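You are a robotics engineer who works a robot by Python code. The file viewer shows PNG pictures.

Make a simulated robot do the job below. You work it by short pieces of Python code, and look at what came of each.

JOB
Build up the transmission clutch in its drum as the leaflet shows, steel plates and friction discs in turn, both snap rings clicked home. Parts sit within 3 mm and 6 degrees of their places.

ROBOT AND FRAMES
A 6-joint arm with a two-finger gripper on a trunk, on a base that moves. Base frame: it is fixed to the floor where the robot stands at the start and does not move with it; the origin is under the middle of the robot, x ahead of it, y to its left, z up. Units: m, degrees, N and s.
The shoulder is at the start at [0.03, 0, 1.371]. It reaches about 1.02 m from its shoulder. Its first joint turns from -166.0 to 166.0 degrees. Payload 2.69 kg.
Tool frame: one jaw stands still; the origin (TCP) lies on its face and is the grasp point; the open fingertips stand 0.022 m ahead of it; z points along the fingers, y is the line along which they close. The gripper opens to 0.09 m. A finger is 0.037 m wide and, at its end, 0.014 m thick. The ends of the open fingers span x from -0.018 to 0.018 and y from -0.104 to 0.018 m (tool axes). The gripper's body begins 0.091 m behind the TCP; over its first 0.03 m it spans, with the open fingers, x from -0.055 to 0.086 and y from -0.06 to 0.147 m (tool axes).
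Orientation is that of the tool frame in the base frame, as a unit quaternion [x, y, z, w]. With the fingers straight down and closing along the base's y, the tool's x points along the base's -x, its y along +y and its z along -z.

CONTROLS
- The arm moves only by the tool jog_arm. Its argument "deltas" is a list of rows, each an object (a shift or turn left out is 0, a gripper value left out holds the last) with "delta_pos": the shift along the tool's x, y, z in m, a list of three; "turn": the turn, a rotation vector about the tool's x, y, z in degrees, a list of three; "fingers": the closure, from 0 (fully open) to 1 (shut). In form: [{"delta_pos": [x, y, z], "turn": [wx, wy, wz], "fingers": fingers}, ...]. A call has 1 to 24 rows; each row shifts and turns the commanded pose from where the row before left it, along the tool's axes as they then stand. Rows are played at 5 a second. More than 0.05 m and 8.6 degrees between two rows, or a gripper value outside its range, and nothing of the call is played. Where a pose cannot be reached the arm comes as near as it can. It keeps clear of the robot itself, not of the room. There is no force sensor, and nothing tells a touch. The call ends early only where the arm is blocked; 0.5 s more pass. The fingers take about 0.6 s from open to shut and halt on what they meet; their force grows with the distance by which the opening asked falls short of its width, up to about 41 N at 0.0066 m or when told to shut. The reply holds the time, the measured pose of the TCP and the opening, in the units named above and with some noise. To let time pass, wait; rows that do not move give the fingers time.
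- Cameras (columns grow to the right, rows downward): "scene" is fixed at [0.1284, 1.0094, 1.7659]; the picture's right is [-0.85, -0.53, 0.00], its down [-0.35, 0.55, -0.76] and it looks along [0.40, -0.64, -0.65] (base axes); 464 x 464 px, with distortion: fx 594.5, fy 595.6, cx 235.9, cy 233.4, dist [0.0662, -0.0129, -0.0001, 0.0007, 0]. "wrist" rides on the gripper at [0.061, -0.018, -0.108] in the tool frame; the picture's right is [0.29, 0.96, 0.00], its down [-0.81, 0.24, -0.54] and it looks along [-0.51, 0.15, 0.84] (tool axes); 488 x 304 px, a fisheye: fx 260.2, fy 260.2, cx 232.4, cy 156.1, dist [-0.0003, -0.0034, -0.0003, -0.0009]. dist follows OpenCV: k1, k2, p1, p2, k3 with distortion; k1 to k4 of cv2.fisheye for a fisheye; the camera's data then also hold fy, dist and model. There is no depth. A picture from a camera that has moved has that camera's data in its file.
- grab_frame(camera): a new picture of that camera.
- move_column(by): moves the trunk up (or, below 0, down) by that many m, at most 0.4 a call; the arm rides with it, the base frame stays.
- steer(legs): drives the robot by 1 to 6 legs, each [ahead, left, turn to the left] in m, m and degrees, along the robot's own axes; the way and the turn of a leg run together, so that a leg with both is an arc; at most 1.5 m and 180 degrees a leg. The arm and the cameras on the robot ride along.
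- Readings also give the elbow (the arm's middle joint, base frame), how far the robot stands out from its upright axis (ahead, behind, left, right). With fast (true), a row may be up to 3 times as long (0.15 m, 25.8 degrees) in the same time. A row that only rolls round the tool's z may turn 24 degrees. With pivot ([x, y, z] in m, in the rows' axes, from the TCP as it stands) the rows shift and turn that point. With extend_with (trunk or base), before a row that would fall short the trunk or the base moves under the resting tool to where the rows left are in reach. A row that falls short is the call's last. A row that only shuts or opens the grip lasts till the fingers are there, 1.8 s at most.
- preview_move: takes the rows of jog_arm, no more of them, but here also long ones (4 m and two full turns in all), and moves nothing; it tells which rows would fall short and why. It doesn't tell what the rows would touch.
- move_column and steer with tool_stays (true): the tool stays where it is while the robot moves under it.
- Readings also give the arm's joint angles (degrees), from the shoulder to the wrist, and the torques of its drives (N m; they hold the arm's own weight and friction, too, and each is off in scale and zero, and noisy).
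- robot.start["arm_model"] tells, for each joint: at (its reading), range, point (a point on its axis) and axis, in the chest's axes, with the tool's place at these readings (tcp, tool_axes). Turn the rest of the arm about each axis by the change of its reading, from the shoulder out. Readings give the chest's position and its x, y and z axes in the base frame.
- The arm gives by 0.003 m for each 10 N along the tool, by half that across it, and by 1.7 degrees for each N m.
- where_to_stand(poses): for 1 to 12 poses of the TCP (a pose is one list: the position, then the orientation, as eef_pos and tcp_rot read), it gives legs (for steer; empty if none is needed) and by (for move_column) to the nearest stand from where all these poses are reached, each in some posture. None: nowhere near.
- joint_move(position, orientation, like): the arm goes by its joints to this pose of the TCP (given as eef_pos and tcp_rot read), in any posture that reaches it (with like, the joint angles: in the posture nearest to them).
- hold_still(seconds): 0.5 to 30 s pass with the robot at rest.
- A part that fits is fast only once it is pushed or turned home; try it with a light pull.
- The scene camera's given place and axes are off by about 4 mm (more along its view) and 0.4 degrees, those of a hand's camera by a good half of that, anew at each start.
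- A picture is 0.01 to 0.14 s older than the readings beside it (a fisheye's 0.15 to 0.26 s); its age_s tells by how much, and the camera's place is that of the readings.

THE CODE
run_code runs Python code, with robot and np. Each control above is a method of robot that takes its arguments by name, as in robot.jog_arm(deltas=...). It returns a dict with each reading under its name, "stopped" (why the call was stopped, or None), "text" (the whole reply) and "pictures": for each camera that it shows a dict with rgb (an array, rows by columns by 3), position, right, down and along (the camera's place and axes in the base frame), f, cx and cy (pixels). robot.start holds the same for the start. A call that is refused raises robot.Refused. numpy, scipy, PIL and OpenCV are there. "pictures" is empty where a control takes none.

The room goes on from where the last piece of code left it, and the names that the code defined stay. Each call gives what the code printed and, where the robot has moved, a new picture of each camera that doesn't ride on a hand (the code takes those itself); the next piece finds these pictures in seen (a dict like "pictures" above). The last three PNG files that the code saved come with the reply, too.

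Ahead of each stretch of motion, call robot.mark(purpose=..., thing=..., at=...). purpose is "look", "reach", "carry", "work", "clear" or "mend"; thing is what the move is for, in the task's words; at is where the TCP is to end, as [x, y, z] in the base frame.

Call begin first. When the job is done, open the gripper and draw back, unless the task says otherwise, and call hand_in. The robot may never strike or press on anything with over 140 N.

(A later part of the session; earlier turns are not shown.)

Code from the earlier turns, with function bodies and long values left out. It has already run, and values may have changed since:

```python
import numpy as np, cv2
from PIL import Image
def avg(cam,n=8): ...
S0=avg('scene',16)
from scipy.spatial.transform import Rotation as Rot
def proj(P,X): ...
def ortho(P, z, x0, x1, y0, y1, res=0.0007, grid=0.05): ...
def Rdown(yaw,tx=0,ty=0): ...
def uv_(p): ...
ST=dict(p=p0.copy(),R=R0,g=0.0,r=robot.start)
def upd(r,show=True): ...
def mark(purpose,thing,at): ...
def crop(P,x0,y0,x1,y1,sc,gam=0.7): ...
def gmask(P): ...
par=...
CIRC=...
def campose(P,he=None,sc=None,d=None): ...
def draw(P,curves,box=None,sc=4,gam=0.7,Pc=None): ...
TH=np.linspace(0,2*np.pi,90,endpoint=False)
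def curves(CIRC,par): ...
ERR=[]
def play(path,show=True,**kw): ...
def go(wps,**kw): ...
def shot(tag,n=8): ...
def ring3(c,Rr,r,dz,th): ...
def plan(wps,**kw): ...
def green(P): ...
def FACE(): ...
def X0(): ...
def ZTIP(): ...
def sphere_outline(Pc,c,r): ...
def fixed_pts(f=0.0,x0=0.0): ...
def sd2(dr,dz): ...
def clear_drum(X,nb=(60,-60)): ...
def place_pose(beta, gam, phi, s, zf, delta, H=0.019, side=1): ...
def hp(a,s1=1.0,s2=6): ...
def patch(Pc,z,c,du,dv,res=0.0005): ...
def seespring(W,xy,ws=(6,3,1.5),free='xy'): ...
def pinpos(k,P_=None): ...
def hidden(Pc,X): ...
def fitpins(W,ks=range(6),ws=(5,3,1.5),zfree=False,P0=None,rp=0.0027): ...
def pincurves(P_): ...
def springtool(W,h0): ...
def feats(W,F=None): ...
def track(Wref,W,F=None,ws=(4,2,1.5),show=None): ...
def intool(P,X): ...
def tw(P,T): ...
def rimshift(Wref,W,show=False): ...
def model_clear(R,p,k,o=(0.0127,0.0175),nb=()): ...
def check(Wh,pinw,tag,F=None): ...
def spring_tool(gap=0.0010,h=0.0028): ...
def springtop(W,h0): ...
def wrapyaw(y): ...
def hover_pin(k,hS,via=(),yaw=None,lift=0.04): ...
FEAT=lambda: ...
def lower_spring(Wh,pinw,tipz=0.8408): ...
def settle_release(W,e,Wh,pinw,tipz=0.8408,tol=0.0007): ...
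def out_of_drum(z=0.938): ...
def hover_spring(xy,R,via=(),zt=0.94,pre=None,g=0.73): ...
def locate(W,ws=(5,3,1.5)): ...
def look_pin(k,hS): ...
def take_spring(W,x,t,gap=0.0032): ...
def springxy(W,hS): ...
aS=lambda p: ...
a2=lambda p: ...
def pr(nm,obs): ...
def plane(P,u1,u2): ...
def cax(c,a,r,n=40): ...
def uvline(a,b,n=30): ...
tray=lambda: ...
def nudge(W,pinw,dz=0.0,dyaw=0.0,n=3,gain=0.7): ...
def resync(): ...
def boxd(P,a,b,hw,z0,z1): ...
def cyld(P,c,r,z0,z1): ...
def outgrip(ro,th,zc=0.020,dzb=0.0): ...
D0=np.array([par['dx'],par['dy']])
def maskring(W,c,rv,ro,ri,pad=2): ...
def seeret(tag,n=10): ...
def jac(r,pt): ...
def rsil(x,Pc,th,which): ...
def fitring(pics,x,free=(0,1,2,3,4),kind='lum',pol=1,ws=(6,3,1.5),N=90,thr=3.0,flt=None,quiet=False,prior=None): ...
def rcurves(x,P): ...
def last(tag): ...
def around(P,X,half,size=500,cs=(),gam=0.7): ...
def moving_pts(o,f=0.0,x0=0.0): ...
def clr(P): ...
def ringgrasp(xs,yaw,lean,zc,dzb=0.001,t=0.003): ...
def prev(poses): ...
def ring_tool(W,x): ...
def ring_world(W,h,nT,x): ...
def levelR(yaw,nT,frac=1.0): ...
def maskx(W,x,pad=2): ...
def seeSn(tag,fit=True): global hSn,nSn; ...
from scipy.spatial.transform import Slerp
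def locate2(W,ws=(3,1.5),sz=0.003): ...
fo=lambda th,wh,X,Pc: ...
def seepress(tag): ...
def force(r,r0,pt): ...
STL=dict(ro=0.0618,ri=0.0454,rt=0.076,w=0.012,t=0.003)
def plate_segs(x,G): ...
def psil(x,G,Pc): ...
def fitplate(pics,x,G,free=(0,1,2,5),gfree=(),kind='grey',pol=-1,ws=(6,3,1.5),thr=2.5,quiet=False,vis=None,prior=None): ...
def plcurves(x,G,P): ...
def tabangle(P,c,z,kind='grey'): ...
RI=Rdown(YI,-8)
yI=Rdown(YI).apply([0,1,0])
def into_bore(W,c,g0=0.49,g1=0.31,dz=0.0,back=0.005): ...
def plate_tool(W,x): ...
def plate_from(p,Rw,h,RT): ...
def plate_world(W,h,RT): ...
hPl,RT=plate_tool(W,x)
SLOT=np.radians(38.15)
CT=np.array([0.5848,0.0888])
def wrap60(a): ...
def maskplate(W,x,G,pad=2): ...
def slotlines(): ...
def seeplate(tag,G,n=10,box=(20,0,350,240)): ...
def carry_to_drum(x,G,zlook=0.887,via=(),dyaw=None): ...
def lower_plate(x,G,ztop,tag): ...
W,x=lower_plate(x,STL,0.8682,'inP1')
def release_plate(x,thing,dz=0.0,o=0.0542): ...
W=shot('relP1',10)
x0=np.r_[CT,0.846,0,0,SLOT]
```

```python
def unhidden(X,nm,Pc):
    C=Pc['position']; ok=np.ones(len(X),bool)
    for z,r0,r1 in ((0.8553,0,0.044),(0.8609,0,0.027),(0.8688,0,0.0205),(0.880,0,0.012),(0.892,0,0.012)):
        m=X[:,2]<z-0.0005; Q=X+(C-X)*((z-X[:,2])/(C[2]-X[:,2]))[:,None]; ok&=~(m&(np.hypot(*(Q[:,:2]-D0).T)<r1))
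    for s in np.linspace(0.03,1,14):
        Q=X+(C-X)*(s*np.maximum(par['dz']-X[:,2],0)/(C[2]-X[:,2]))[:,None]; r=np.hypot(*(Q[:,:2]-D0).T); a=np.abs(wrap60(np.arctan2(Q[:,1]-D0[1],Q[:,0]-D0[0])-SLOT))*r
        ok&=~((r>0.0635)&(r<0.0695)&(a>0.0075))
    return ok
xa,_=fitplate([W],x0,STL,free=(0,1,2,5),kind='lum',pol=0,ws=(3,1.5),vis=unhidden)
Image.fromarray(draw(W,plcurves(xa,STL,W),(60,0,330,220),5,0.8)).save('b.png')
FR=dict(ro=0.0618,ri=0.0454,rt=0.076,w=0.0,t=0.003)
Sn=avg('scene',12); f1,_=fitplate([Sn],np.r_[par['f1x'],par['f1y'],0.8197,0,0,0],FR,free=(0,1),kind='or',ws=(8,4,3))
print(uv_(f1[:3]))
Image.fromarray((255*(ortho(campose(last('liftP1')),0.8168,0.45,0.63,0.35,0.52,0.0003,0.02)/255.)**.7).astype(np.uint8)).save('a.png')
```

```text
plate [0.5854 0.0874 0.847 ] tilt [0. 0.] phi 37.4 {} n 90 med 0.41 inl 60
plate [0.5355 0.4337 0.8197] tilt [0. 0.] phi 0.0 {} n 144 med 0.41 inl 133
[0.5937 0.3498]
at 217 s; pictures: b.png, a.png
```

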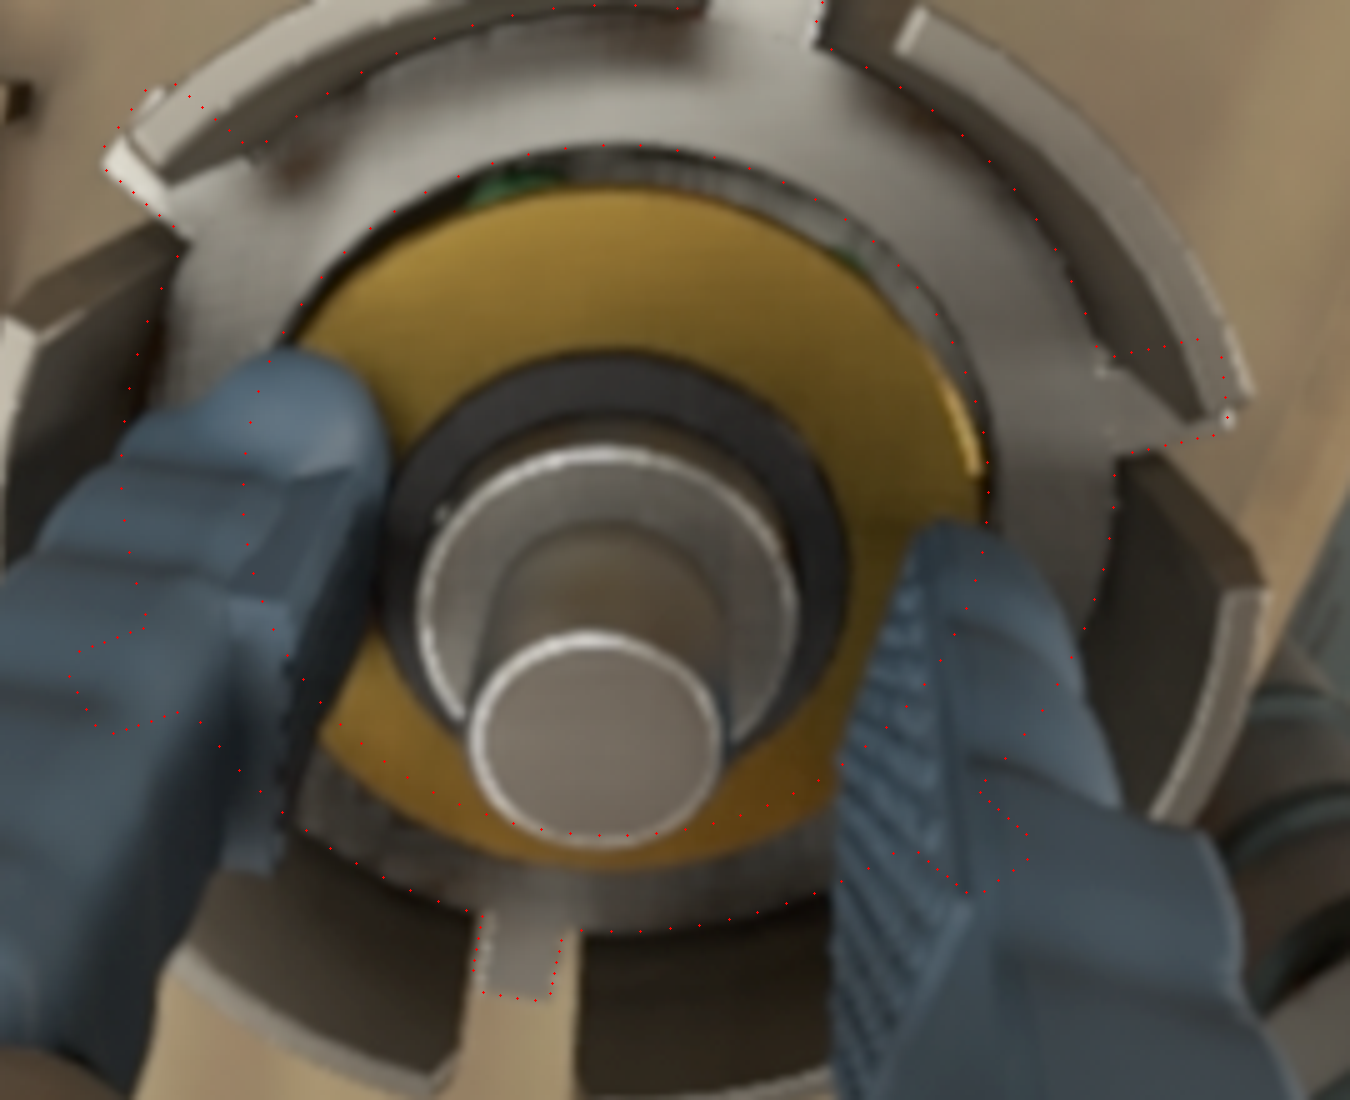

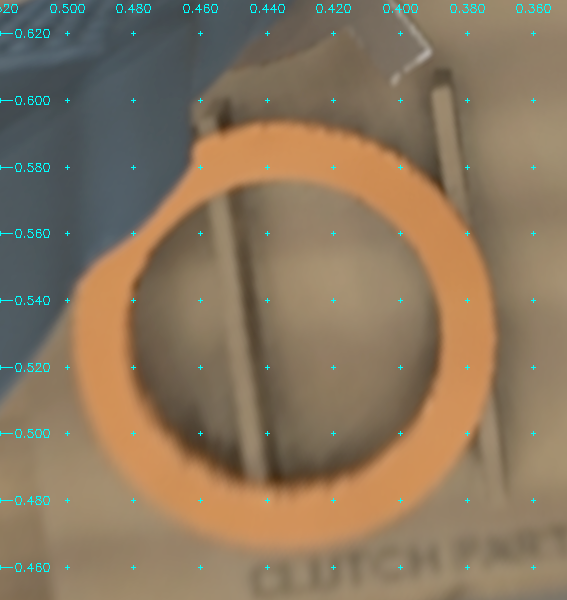

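```python
cI=np.array([0.0,-0.0305,0.0125])
def leave_and_hover(c,yaw,thing,via=(),g=0.49,shift=0.003):
    R=Rdown(yaw,-8); yv=Rdown(yaw).apply([0,1,0]); pI=np.array(c[:3])-R.apply(cI); p=ST['cp']; y0=ST['cR'].apply([0,1,0])*[1,1,0]
    p=p-shift*y0; mark('reach',thing,pI); Rm_=Slerp([0,1],Rot.concatenate([ST['cR'],R]))(0.3)
    wp=[(p+[0,0,0.003],)] if shift else []
    wp+=[(np.r_[p[:2],0.928],)]+(list(via) or [(np.r_[p[:2]*0.7+pI[:2]*0.3,0.935],Rm_,g)])+[(pI-0.005*yv+[0,0,0.075],R,g),(pI-0.005*yv+[0,0,0.04],)]
    go(wp,v=0.2,acc=0.4,blend=0.012,w=45)
    W=shot('hovPl',10); W['d']=np.zeros(6); return W
W=leave_and_hover(f1,14,'friction disc')
x,G=fitplate([W],f1,FR,free=(0,1),kind='or',ws=(8,4,2)); x_,G=fitplate([W],x,FR,free=(0,1),gfree=('ro','ri','t'),kind='or',ws=(3,1.5)); print(intool(W,x[:3]))
Image.fromarray(draw(W,plcurves(x,FR,W),(0,0,400,260),3.5,1.0)).save('a.png')
```

```text
Traceback (most recent call last):
  File "code131", line 9, in <module>
    W=leave_and_hover(f1,14,'friction disc')
  File "code131", line 7, in leave_and_hover
    go(wp,v=0.2,acc=0.4,blend=0.012,w=45)
    ~~^^^^^^^^^^^^^^^^^^^^^^^^^^^^^^^^^^^
  File "code15", line 20, in go
    def go(wps,**kw): return play(plan(wps,p=ST['cp'],R=ST['cR'],**kw))
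                             ~~~~^^^^^^^^^^^^^^^^^^^^^^^^^^^^^^^^^^^^^^
  File "code15", line 13, in play
    r=robot.jog_arm(deltas=rows[i:i+24],**kw)
Refused: row 4 steps farther than a row can; nothing moved
at 217 s; pictures: scene
```

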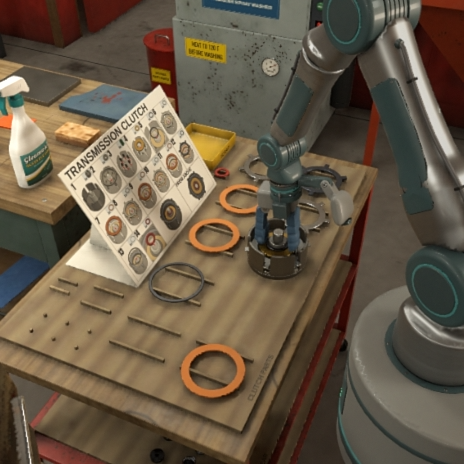

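```python
def leave_and_hover(c,yaw,thing,via=(),g=0.49,shift=0.003):
    R=Rdown(yaw,-8); yv=Rdown(yaw).apply([0,1,0]); pI=np.array(c[:3])-R.apply(cI); p=ST['cp']; y0=ST['cR'].apply([0,1,0])*[1,1,0]
    p=p-shift*y0; mark('reach',thing,pI); Rm_=Slerp([0,1],Rot.concatenate([ST['cR'],R]))(0.3)
    wp=[(p+[0,0,0.003],)] if shift else []
    wp+=[(np.r_[p[:2],0.928],)]+(list(via) or [(np.r_[p[:2]*0.7+pI[:2]*0.3,0.935],Rm_,g)])+[(pI-0.005*yv+[0,0,0.075],R,g),(pI-0.005*yv+[0,0,0.04],)]
    go(wp,v=0.2,acc=0.4,blend=0.012,w=40)
    W=shot('hovPl',10); W['d']=np.zeros(6); return W
W=leave_and_hover(f1,14,'friction disc')
x,G=fitplate([W],f1,FR,free=(0,1),kind='or',ws=(8,4,2)); x_,G=fitplate([W],x,FR,free=(0,1),gfree=('ro','ri','t'),kind='or',ws=(3,1.5)); print(intool(W,x[:3]))
Image.fromarray(draw(W,plcurves(x,FR,W),(0,0,400,260),3.5,1.0)).save('a.png')
```

```text
t 221.3 p [0.5281 0.4573 0.8767] ypr [ 7.65  0.21 14.06] open 0.0459 stop None
   q [-13.3, 31.9, 0.0, 132.8, 28.6, 16.2, -20.8] tau [0.66, -18.25, 0.28, -4.58, 0.28, 0.02, 0.06]
   rows 16 err mm [-1.7  0.8  0.4] deg [-0.39  0.12  0.07]
hovPl read-cmd [-1.6  0.3 -0.1] [-0.33  0.13  0.14]
plate [0.5352 0.4338 0.8197] tilt [0. 0.] phi 0.0 {} n 89 med 0.62 inl 42
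plate [0.5356 0.434  0.8197] tilt [0. 0.] phi 0.0 {'ro': np.float64(62.0), 'ri': np.float64(46.3), 't': np.float64(0.2)} n 99 med 0.15 inl 94
[-0.0014 -0.0314  0.0527]
at 221 s; pictures: scene, a.png
```

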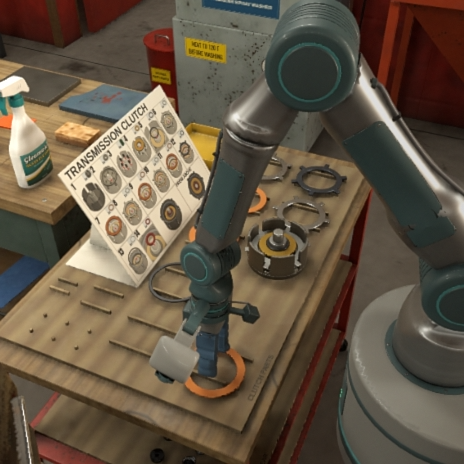

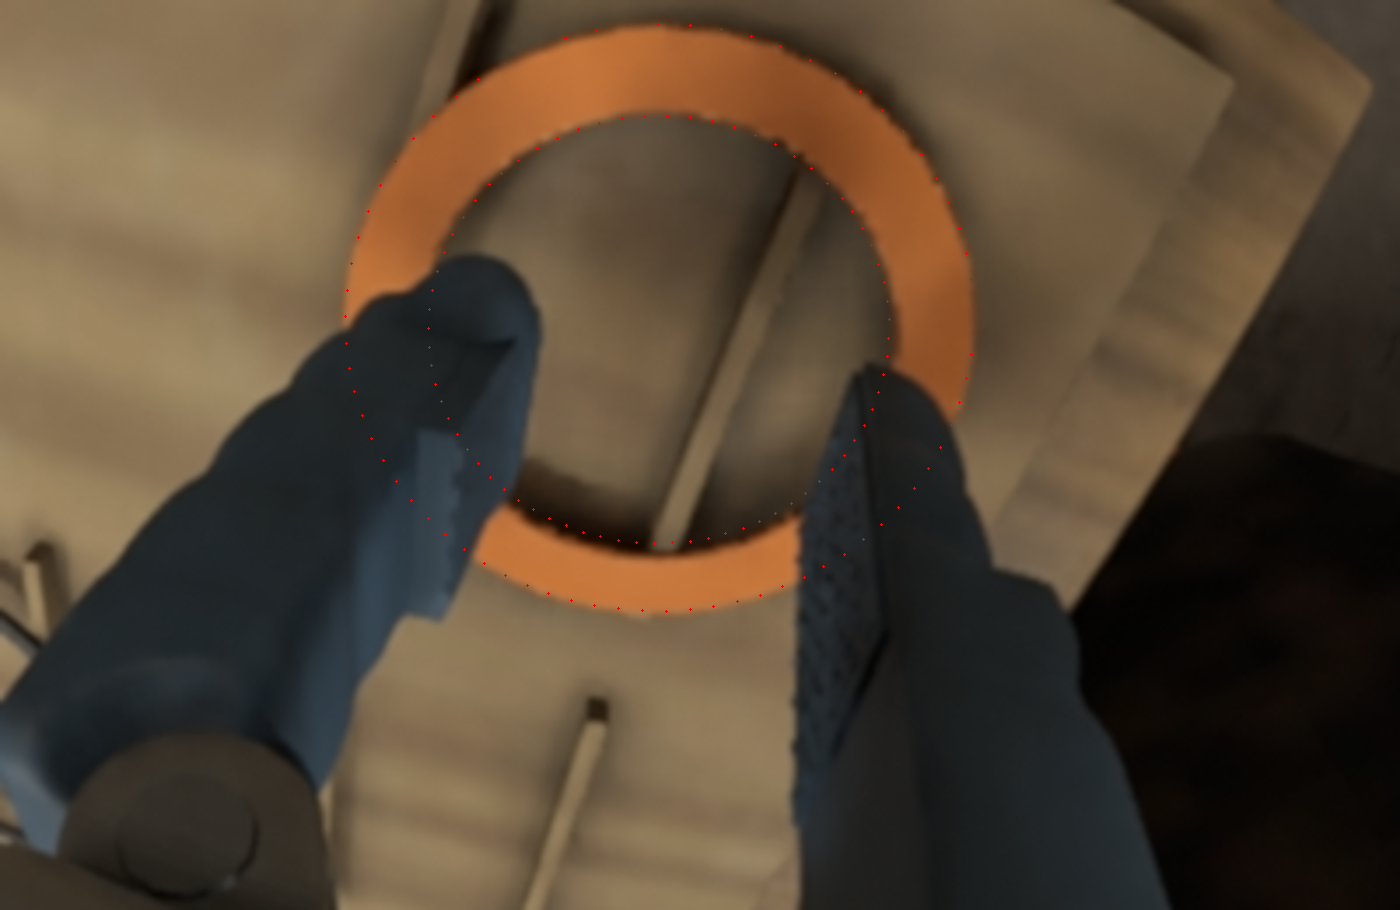

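```python
FR.update(ro=0.0619,ri=0.0462,t=0.0003)
ok=into_bore(W,x_[:3],dz=0.0,back=0.0045)
W=shot('gripF1',10); W['d']=np.zeros(6)
x,G=fitplate([W],x_,FR,free=(0,1,2,3,4),kind='or',ws=(5,3,1.5),prior=[.05,.05,.5,.5,.5,.05]); print(intool(W,x[:3]))
Image.fromarray(draw(W,plcurves(x,G,W),(0,0,400,260),3.0,0.8)).save('a.png')
```

```text
t 222.6 p [0.5302 0.4559 0.8381] ypr [ 7.54  0.22 14.18] open 0.0459 stop None
   q [-13.3, 38.0, 0.0, 131.8, 39.5, 11.9, -31.9] tau [0.77, -19.61, 0.31, -2.99, 0.15, 0.01, 0.22]
   rows 5 err mm [-0.4 -1.1  1.8] deg [-0.5   0.1   0.18]
t 223.7 p [0.528  0.4613 0.836 ] ypr [ 7.89  0.29 14.18] open 0.058 stop None
   q [-13.9, 38.0, 0.0, 131.7, 39.7, 12.2, -31.7] tau [1.08, -18.54, 0.06, -2.8, 0.19, -0.08, -0.08]
   rows 5 err mm [-1.5 -0.1 -0.3] deg [-0.17  0.26  0.18]
gripF1 read-cmd [-1.5 -0.6  0.9] [-0.21  0.25  0.22]
plate [0.5351 0.432  0.8204] tilt [-0.6 -0.1] phi 0.0 {} n 94 med 0.18 inl 79
[ 0.0002 -0.0317  0.0126]
at 224 s; pictures: scene, a.png
```

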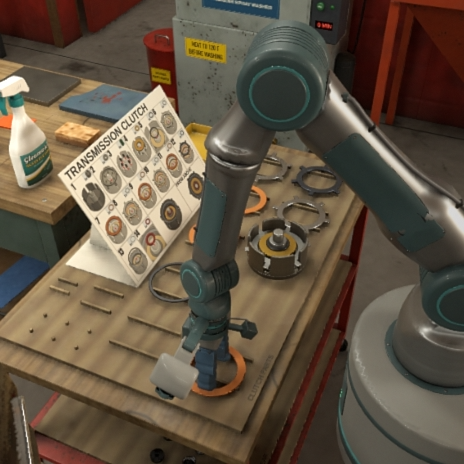

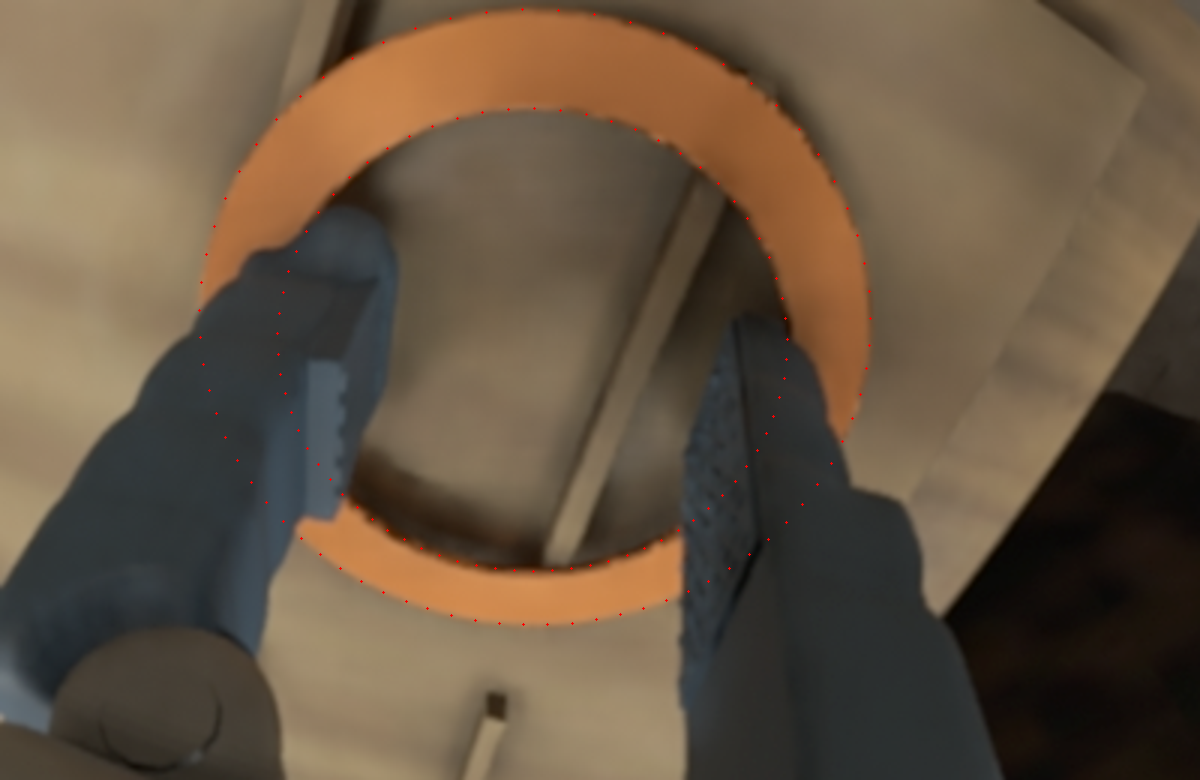

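```python
hPl,RT=plate_tool(W,x); p=ST['cp']
mark('carry','friction disc',np.r_[CT,0.869]-Rdown(60,-8).apply(hPl))
carry_to_drum(x,FR,zlook=0.886,via=[(p+[0,0,0.04],),(p+[0.008,-0.06,0.098],)],dyaw=np.radians(45))
def seeplate(tag,G,n=10,box=(20,0,350,240),refit=None):
    global hPl,RT
    W=shot(tag,n); W['d']=np.zeros(6); x=plate_world(W,hPl,RT)
    if refit:
        x,_=fitplate([W],x,G,free=(0,1,2,3,4)+((5,) if G['w'] else ()),ws=(3,1.5),prior=[.3,.3,1,1,1,.3],**refit); h,R_=plate_tool(W,x); print('   shift in grip mm',((h-hPl)*1000).round(1),np.degrees((R_*RT.inv()).as_rotvec()).round(1))
        if refit.get('kind')=='or': hPl,RT=h,R_
    maskplate(W,x,G); locate(W,ws=(6,3)); locate2(W); x=plate_world(W,hPl,RT)
    print('part',x[:3],'target-part mm',((CT-x[:2])*1000).round(1),'tab err deg',np.degrees(wrap60(SLOT-x[5])).round(2),'tilt',np.degrees(x[3:5]).round(1))
    Image.fromarray(draw(W,plcurves(x,G,W)+[slotlines()]+curves(CIRC[9:11]+CIRC[12:],par),box,3.6,0.8)).save('a.png'); return W,x
W,x=seeplate('overF1',FR,refit=dict(kind='or'))
```

```text
t 228.3 p [0.5596 0.1051 0.9044] ypr [ 8.01 -0.06 59.09] open 0.0584 stop None
   q [33.6, 33.1, 0.0, 120.6, 1.3, 34.1, -86.1] tau [1.13, -21.1, 0.2, -5.82, 0.23, 0.16, -0.08]
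   rows 17 err mm [0.1 0.9 1.5] deg [ 0.05 -0.02  0.09]
overF1 read-cmd [-0.5 -0.2  1. ] [0.05 0.04 0.08]
plate [0.5846 0.0885 0.8871] tilt [-0.  -0.2] phi 44.86 {} n 92 med 0.19 inl 84
   shift in grip mm [-0.1 -0.3 -0.2] [-0.2  0.2  0. ]
locate d [ 0.6 -0.1 -1. ] n [23, 80] med 0.22
locate2 d [ 0.8  0.1 -1.6] [-0.01 -0.01  0.  ] n [29, 50] med 0.31
part [0.5855 0.0886 0.8855] target-part mm [-0.7  0.2] tab err deg -6.71 tilt [-0.  -0.2]
at 228 s; pictures: scene, a.png
```

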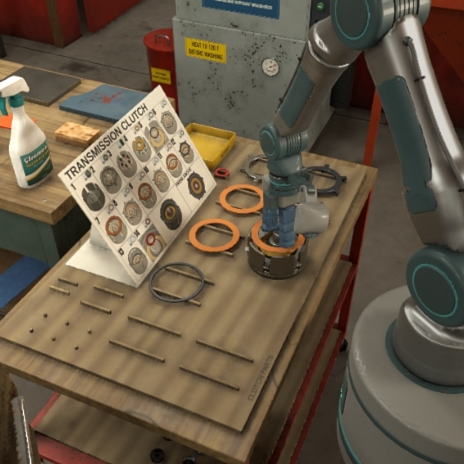

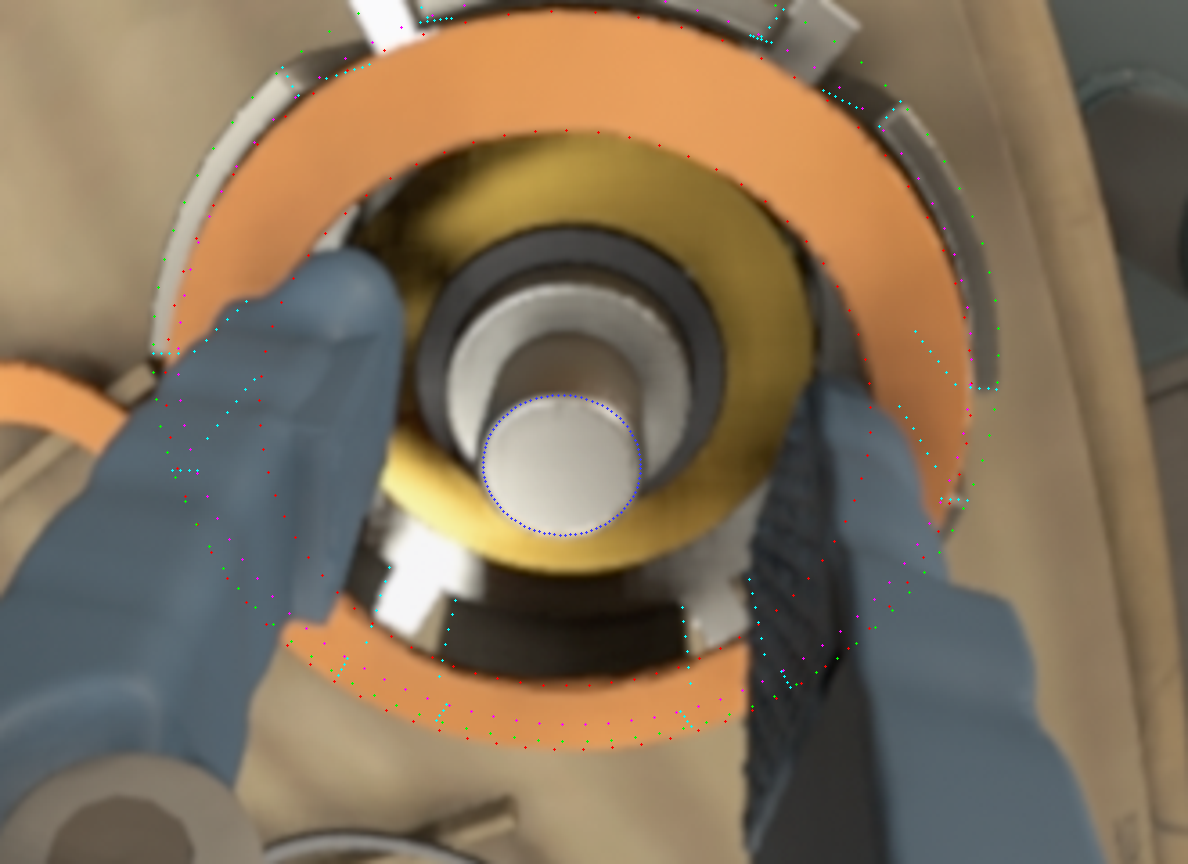

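```python
def lower_plate(x,G,ztop,tag,**kw):
    R=Rot.from_rotvec([0,0,wrap60(SLOT-x[5])*(0.8 if G['w'] else 0)])*ST['cR']; c=ST['cp']+ST['cR'].apply(hPl)+np.r_[(CT-x[:2])*0.9,ztop-x[2]]; tg=c-R.apply(hPl)
    go([(tg+[0,0,max(0.002,x[2]-ztop-0.003)],R),(tg,)],v=0.035,acc=0.15,blend=0.002)
    return seeplate(tag,G,**kw)
def release_plate(x,thing,dz=0.0,o=0.0545,tol=0.0009):
    e=CT-x[:2]; p=ST['cp']+np.r_[e*0.8*(np.linalg.norm(e)>tol),dz]; R=ST['cR']; g=1-o/0.09
    if np.linalg.norm(p-ST['cp'])>0.0005: play([(p,R,ST['g'])]*2,show=False)
    mark('clear',thing,p+[0,0,0.06]); play([(p,R,g)]*3)
def seated(tag,G,z,**kw):
    W=shot(tag,10); W['d']=np.zeros(6); locate(W,ws=(6,3)); locate2(W)
    xa,_=fitplate([W],np.r_[CT,z,0,0,SLOT],G,free=(0,1,2,3,4)+((5,) if G['w'] else ()),ws=(4,2,1.5),vis=unhidden,prior=[.05,.05,.05,.3,.3,.05],**kw)
    Image.fromarray(draw(W,plcurves(xa,G,W),(40,0,340,235),4.3,0.8)).save('b.png'); return W,xa
W,x=lower_plate(x,FR,0.8712,'inF1',refit=dict(kind='or'))
if np.linalg.norm(CT-x[:2])<0.002 and abs(x[2]-0.8712)<0.0025:
    release_plate(x,'friction disc'); W,xa=seated('relF1',FR,0.851,kind='or')
```

```text
t 229.6 p [0.5577 0.1042 0.8894] ypr [ 8.01 -0.06 59.09] open 0.0584 stop None
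   q [33.6, 34.9, 0.0, 120.6, 1.4, 32.4, -86.2] tau [0.84, -20.86, -0.1, -5.67, 0.12, 0.13, -0.08]
   rows 4 err mm [-1.2 -0.2  0.8] deg [ 0.05 -0.02  0.09]
inF1 read-cmd [-1.1 -0.7  0.3] [0.01 0.03 0.1 ]
plate [0.5835 0.0883 0.8716] tilt [ 0.5 -0.6] phi 44.88 {} n 92 med 0.3 inl 74
   shift in grip mm [-0.1 -0.1  0.4] [ 0.1 -0.7 -0.1]
locate d [ 1.5  0.2 -0.6] n [55, 44, 80] med 0.28
locate2 d [ 1.4  0.2 -0.6] [0.01 0.01 0.  ] n [69, 51, 47] med 0.26
part [0.585  0.0885 0.871 ] target-part mm [-0.2  0.3] tab err deg -6.73 tilt [ 0.5 -0.6]
t 231.4 p [0.5581 0.1037 0.8895] ypr [ 7.71  0.13 58.84] open 0.0547 stop None
   q [33.5, 34.8, 0.0, 120.7, 1.1, 32.1, -85.8] tau [0.44, -20.1, 0.22, -4.39, 0.05, 0.46, 0.09]
   rows 3 err mm [-0.8 -0.7  0.9] deg [-0.26 -0.18 -0.16]
relF1 read-cmd [-0.1 -1.5  1. ] [-0.23 -0.17 -0.08]
locate d [ 1.5  0.1 -1.6] n [56, 44, 80] med 0.3
locate2 d [ 1.4  0.1 -1.7] [-0.01  0.03  0.  ] n [70, 52, 48] med 0.31
plate [0.585  0.0876 0.8487] tilt [0.8 0.1] phi 38.15 {} n 72 med 0.28 inl 55
at 231 s; pictures: scene, a.png, b.png
```

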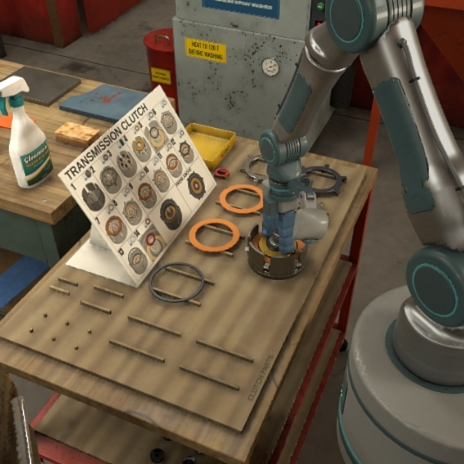

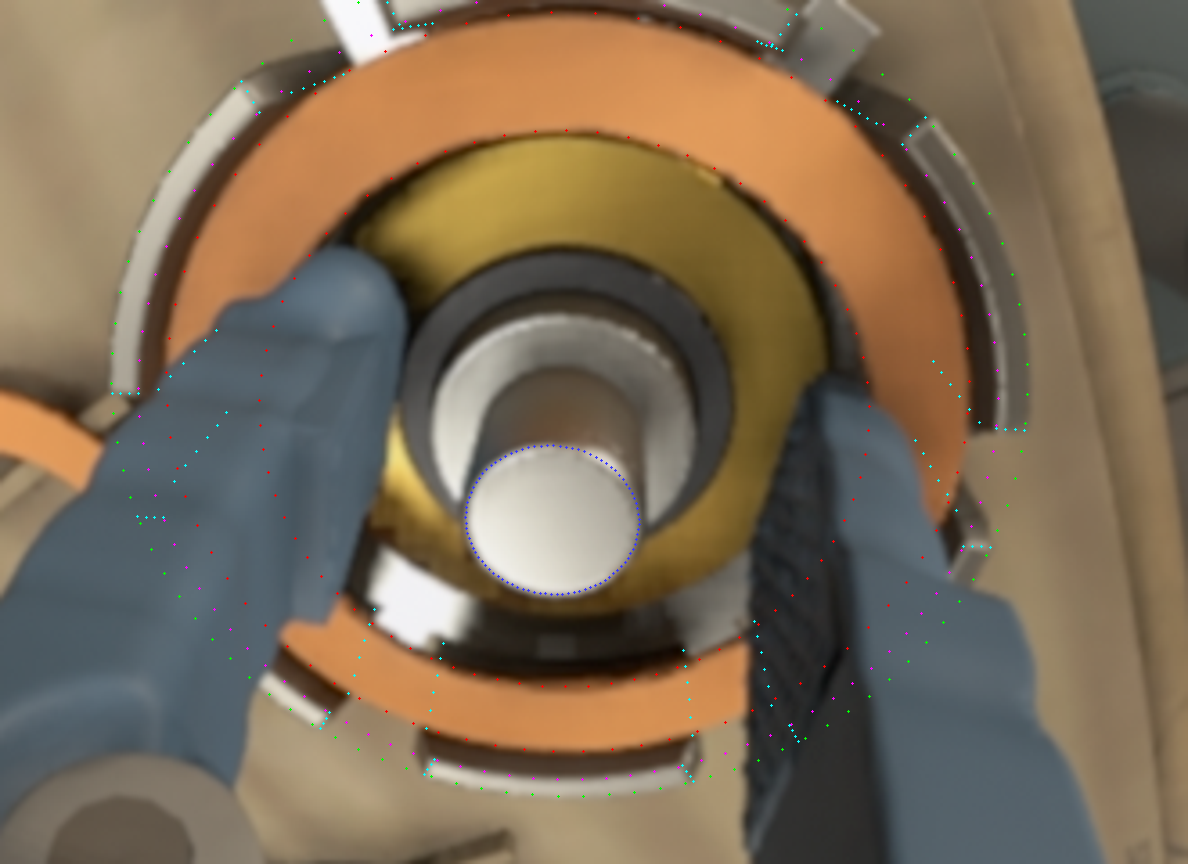

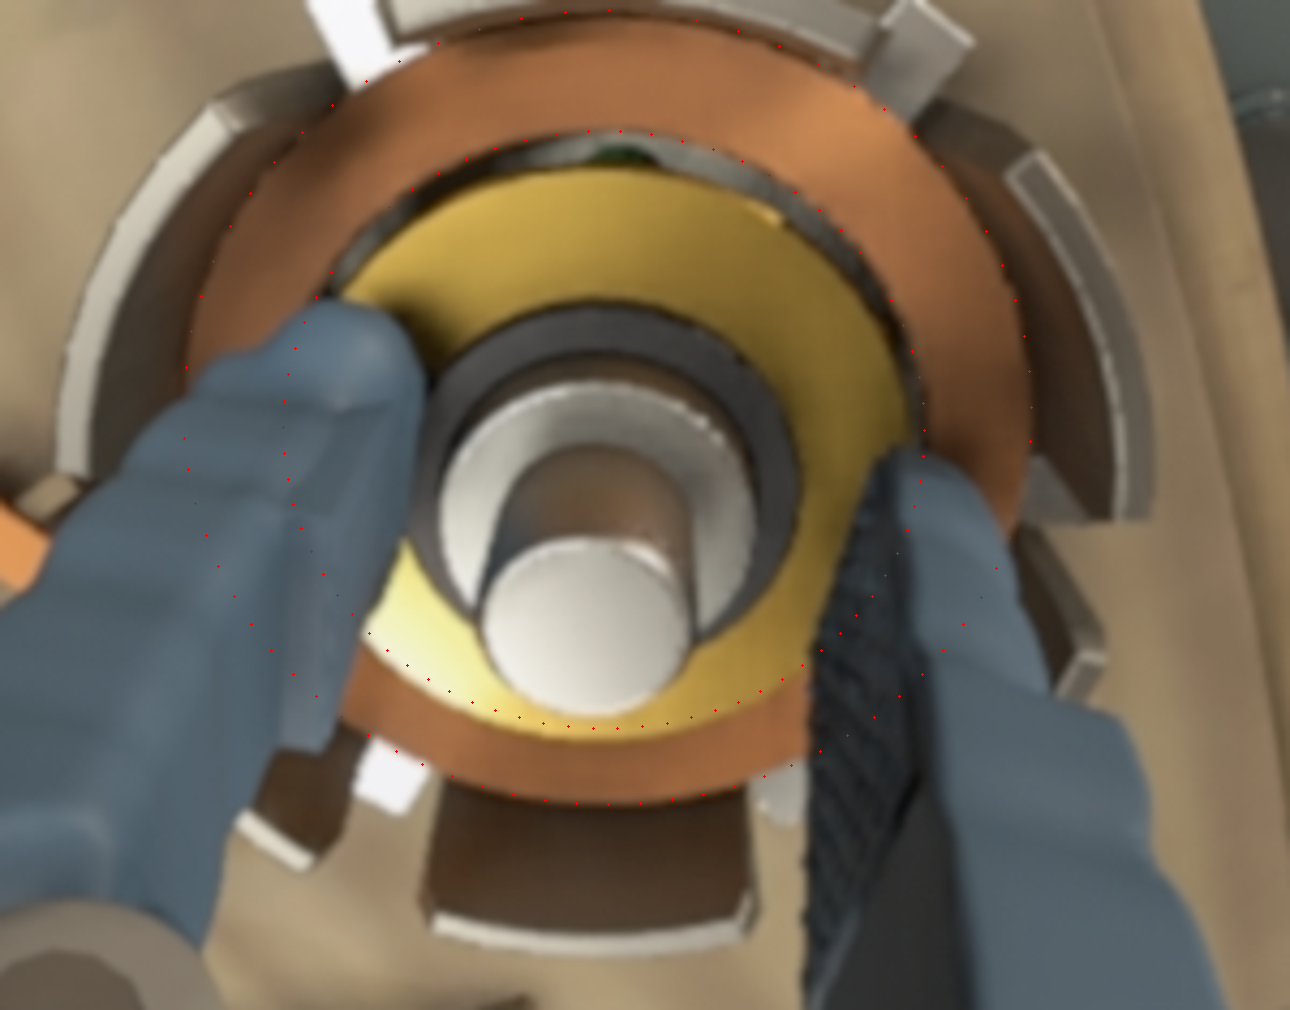

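```python
Sn=avg('scene',12); out=[]; PL={}
for nm,c,z,G in (('s2',(0.612,-0.083),0.8197,STL),('s3',(0.785,-0.213),0.8197,STL),('pp',(0.632,-0.236),0.8225,dict(STL,t=0.005))):
    x=np.r_[c,z,0,0,0]; x[5]=tabangle(S0,x,z)
    x,_=fitplate([S0],x,G,free=(0,1,5),ws=(10,6,3)); x[5]=tabangle(S0,x,z); x,_=fitplate([S0],x,G,free=(0,1,5),ws=(4,3)); PL[nm]=x; print(nm,uv_(x[:3]))
    out.append(np.vstack([around(P,x[:3],36,520,plcurves(x,G,P),0.8) for P in (S0,Sn)]))
Image.fromarray(np.hstack(out)).save('a.png')
```

```text
plate [ 0.6078 -0.0808  0.8197] tilt [0. 0.] phi 7.97 {} n 140 med 0.21 inl 114
plate [ 0.6079 -0.0809  0.8197] tilt [0. 0.] phi 7.95 {} n 138 med 0.23 inl 112
s2 [ 0.5892 -0.1698]
plate [ 0.7892 -0.217   0.8197] tilt [0. 0.] phi -22.71 {} n 155 med 0.28 inl 119
plate [ 0.789  -0.217   0.8197] tilt [0. 0.] phi -22.68 {} n 154 med 0.24 inl 119
s3 [ 0.7483 -0.3313]
plate [ 0.6332 -0.2387  0.8225] tilt [0. 0.] phi -22.11 {} n 229 med 0.2 inl 215
plate [ 0.6332 -0.2387  0.8225] tilt [0. 0.] phi -22.13 {} n 230 med 0.2 inl 216
pp [ 0.591  -0.3297]
at 231 s; pictures: a.png
```

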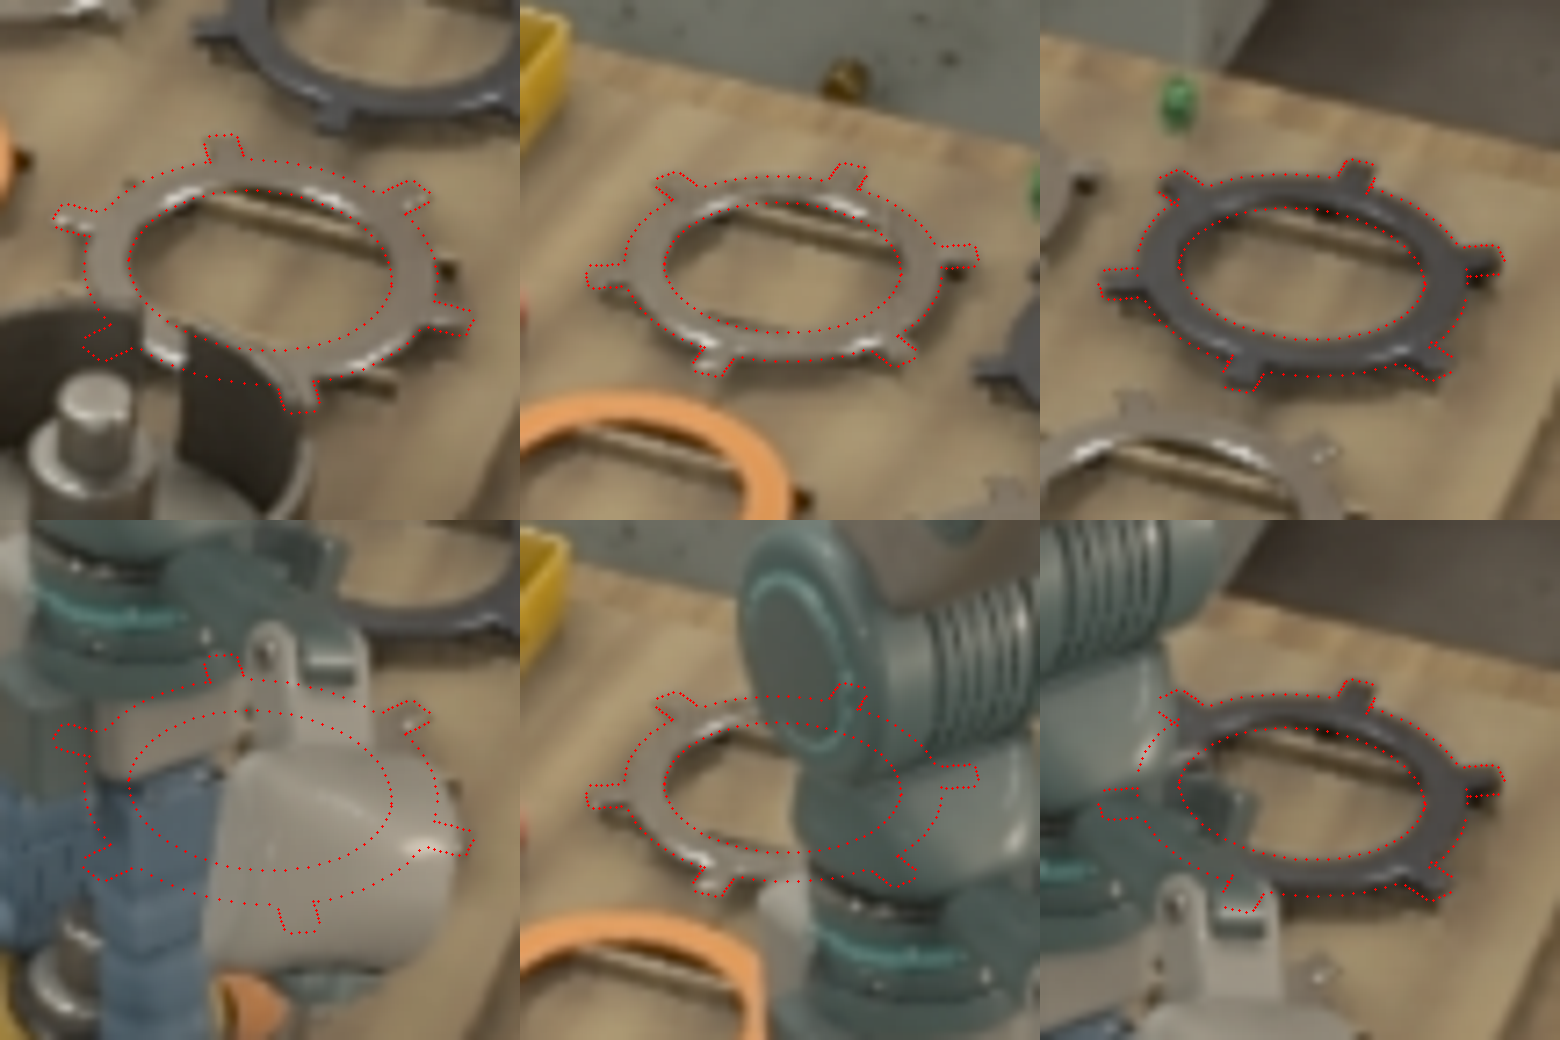

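```python
p=ST['cp']; y0=ST['cR'].apply([0,1,0])*[1,1,0]; p=p-0.0015*y0
top=np.r_[D0,0.93]-RI.apply(cI)-0.005*yI; top[2]=0.945
pI=PL['s2'][:3]-RI.apply(cI); mark('reach','steel plate',pI)
go([(p+[0,0,0.004],),(np.r_[p[:2],0.928],),(top,RI,0.49)],v=0.15,acc=0.4,blend=0.008,w=40)
r=robot.steer(legs=[[0.0,-0.170,0.0]]); upd(r); print(r['robot x, y, heading'],uv_(np.array(r['robot x, y, heading'])))
W=resync(); W=shot('afterSteer',10); W['d']=np.zeros(6)
x,G=fitplate([W],PL['s2'],STL,free=(0,1,5),ws=(10,5,2,1.5)); print(intool(W,x[:3]))
Image.fromarray(draw(W,plcurves(x,G,W)+curves(CIRC[9:11]+CIRC[12:],par),None,3,0.9)).save('a.png')
```

```text
t 233.4 p [0.564  0.0848 0.9441] ypr [ 8.23  0.11 98.63] open 0.0455 stop None
   q [32.8, 28.6, 0.0, 119.1, -7.3, 39.2, -117.9] tau [0.01, -20.36, -0.46, -7.06, -0.07, 0.28, -0.03]
   rows 9 err mm [ 2.4 -0.1 -0.9] deg [-0.14  0.21  0.13]
t 235.2 p [ 0.586  -0.0847  0.9456] ypr [ 8.38  0.12 98.38] open 0.0455 stop None
   q [32.8, 28.6, 0.0, 119.1, -7.3, 39.2, -117.6] tau [0.73, -20.73, -0.17, -6.55, 0.11, 0.21, 0.06]
[0.1654, 0.1144, 7.6] [0.1805 0.0887]
sync read-cmd [  23.4 -170.5   -0.3] [-0.11  0.32 -0.13]
afterSteer read-cmd [0. 0. 0.] [ 0.  0. -0.]
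plate [ 0.6088 -0.0815  0.8197] tilt [0. 0.] phi 7.81 {} n 111 med 0.3 inl 86
[-0.0008 -0.042   0.1202]
at 235 s; pictures: scene, a.png
```

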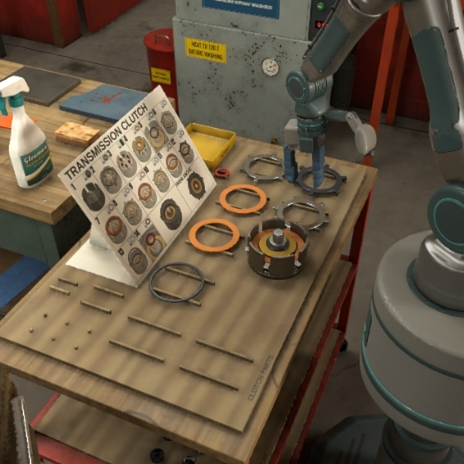

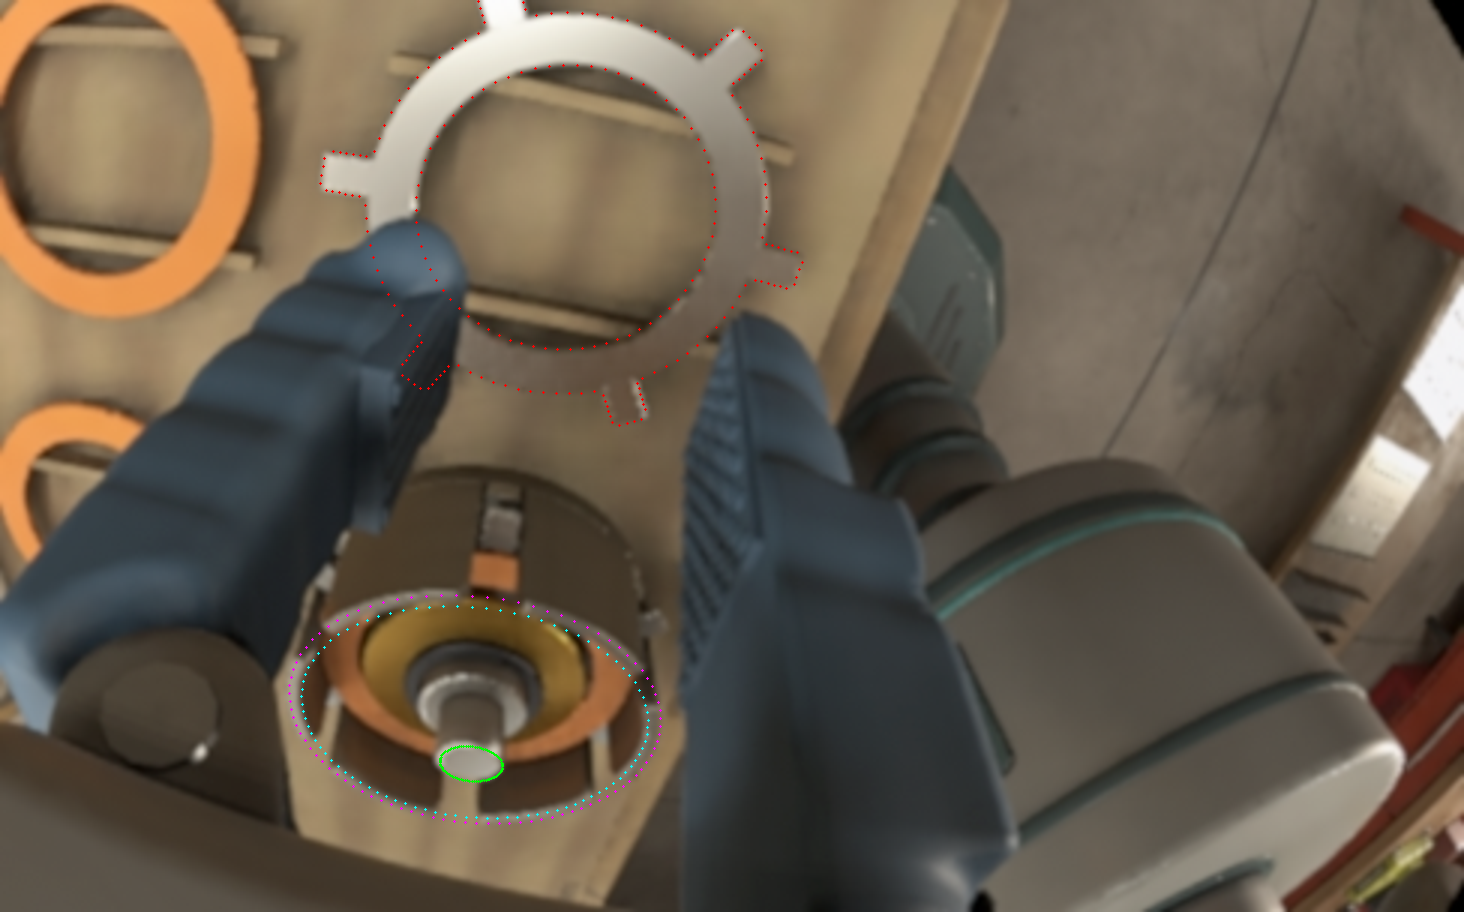

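```python
Image.fromarray(crop(W,105,175,215,270,10,0.7)).save('b.png')
def into_bore(W,c,g0=0.49,g1=0.31,dz=0.0,back=0.005,R=None):
    R=R or ST['cR']; yv=R.apply([0,1,0]); yv[2]=0; yv/=np.linalg.norm(yv)
    off=(W['pe']-W['cp'])*0.5; p1=np.array(c)-R.apply(cI)-off*[1,1,0]+[0,0,dz]; p0=p1-back*yv; h=ST['cp'][2]-p0[2]
    path=plan([(p0+[0,0,0.022],R),(p0,)],p=ST['cp'],R=ST['cR'],v=0.06 if h<0.06 else 0.09,acc=0.2,blend=0.003)
    play(path)
    if abs(ERR[-1][2])>3.0: print('CONTACT?'); return False
    play([(p0+0.5*back*yv,R,g0),(p1,R,g1)]+[(p1,R,g1)]*3); return True
def seegrip(tag,x,G,**kw):
    global hPl,RT
    W=shot(tag,10); W['d']=np.zeros(6)
    x,_=fitplate([W],x,G,free=(0,1,2,3,4)+((5,) if G['w'] else ()),ws=(6,3,1.5),prior=[.05,.05,.5,.5,.5,.05],**kw); hPl,RT=plate_tool(W,x); print('in tool',hPl)
    Image.fromarray(draw(W,plcurves(x,G,W),(0,0,400,260),3.2,0.9)).save('a.png'); return W,x
STL.update(t=0.0012)
ok=into_bore(W,x[:3],dz=0.0003,R=RI)
if ok: W,x=seegrip('gripP2',x,STL)
```

```text
t 238.2 p [ 0.5857 -0.0865  0.8356] ypr [ 7.79 -0.26 98.52] open 0.0455 stop None
   q [33.2, 42.2, 0.0, 118.5, -9.6, 26.1, -115.2] tau [0.76, -23.14, -0.42, -4.52, 0.16, 0.13, -0.04]
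   rows 9 err mm [ 0.1 -1.6 -1. ] deg [ 0.28 -0.17  0.02]
t 239.3 p [ 0.5809 -0.0878  0.8373] ypr [ 7.79 -0.24 98.36] open 0.0575 stop None
   q [33.5, 41.9, 0.0, 119.3, -9.8, 25.5, -115.2] tau [-0.19, -21.13, 0.38, -5.97, 0.23, -0.35, -0.04]
   rows 5 err mm [ 0.2 -2.1  0.7] deg [ 0.27 -0.17 -0.14]
gripP2 read-cmd [-0.6 -2.6  0.6] [ 0.21 -0.25 -0.09]
plate [ 0.6089 -0.0814  0.8211] tilt [ 0.1 -0.8] phi 8.09 {} n 117 med 0.35 inl 83
in tool [-0.0026 -0.0314  0.012 ]
at 239 s; pictures: scene, b.png, a.png
```

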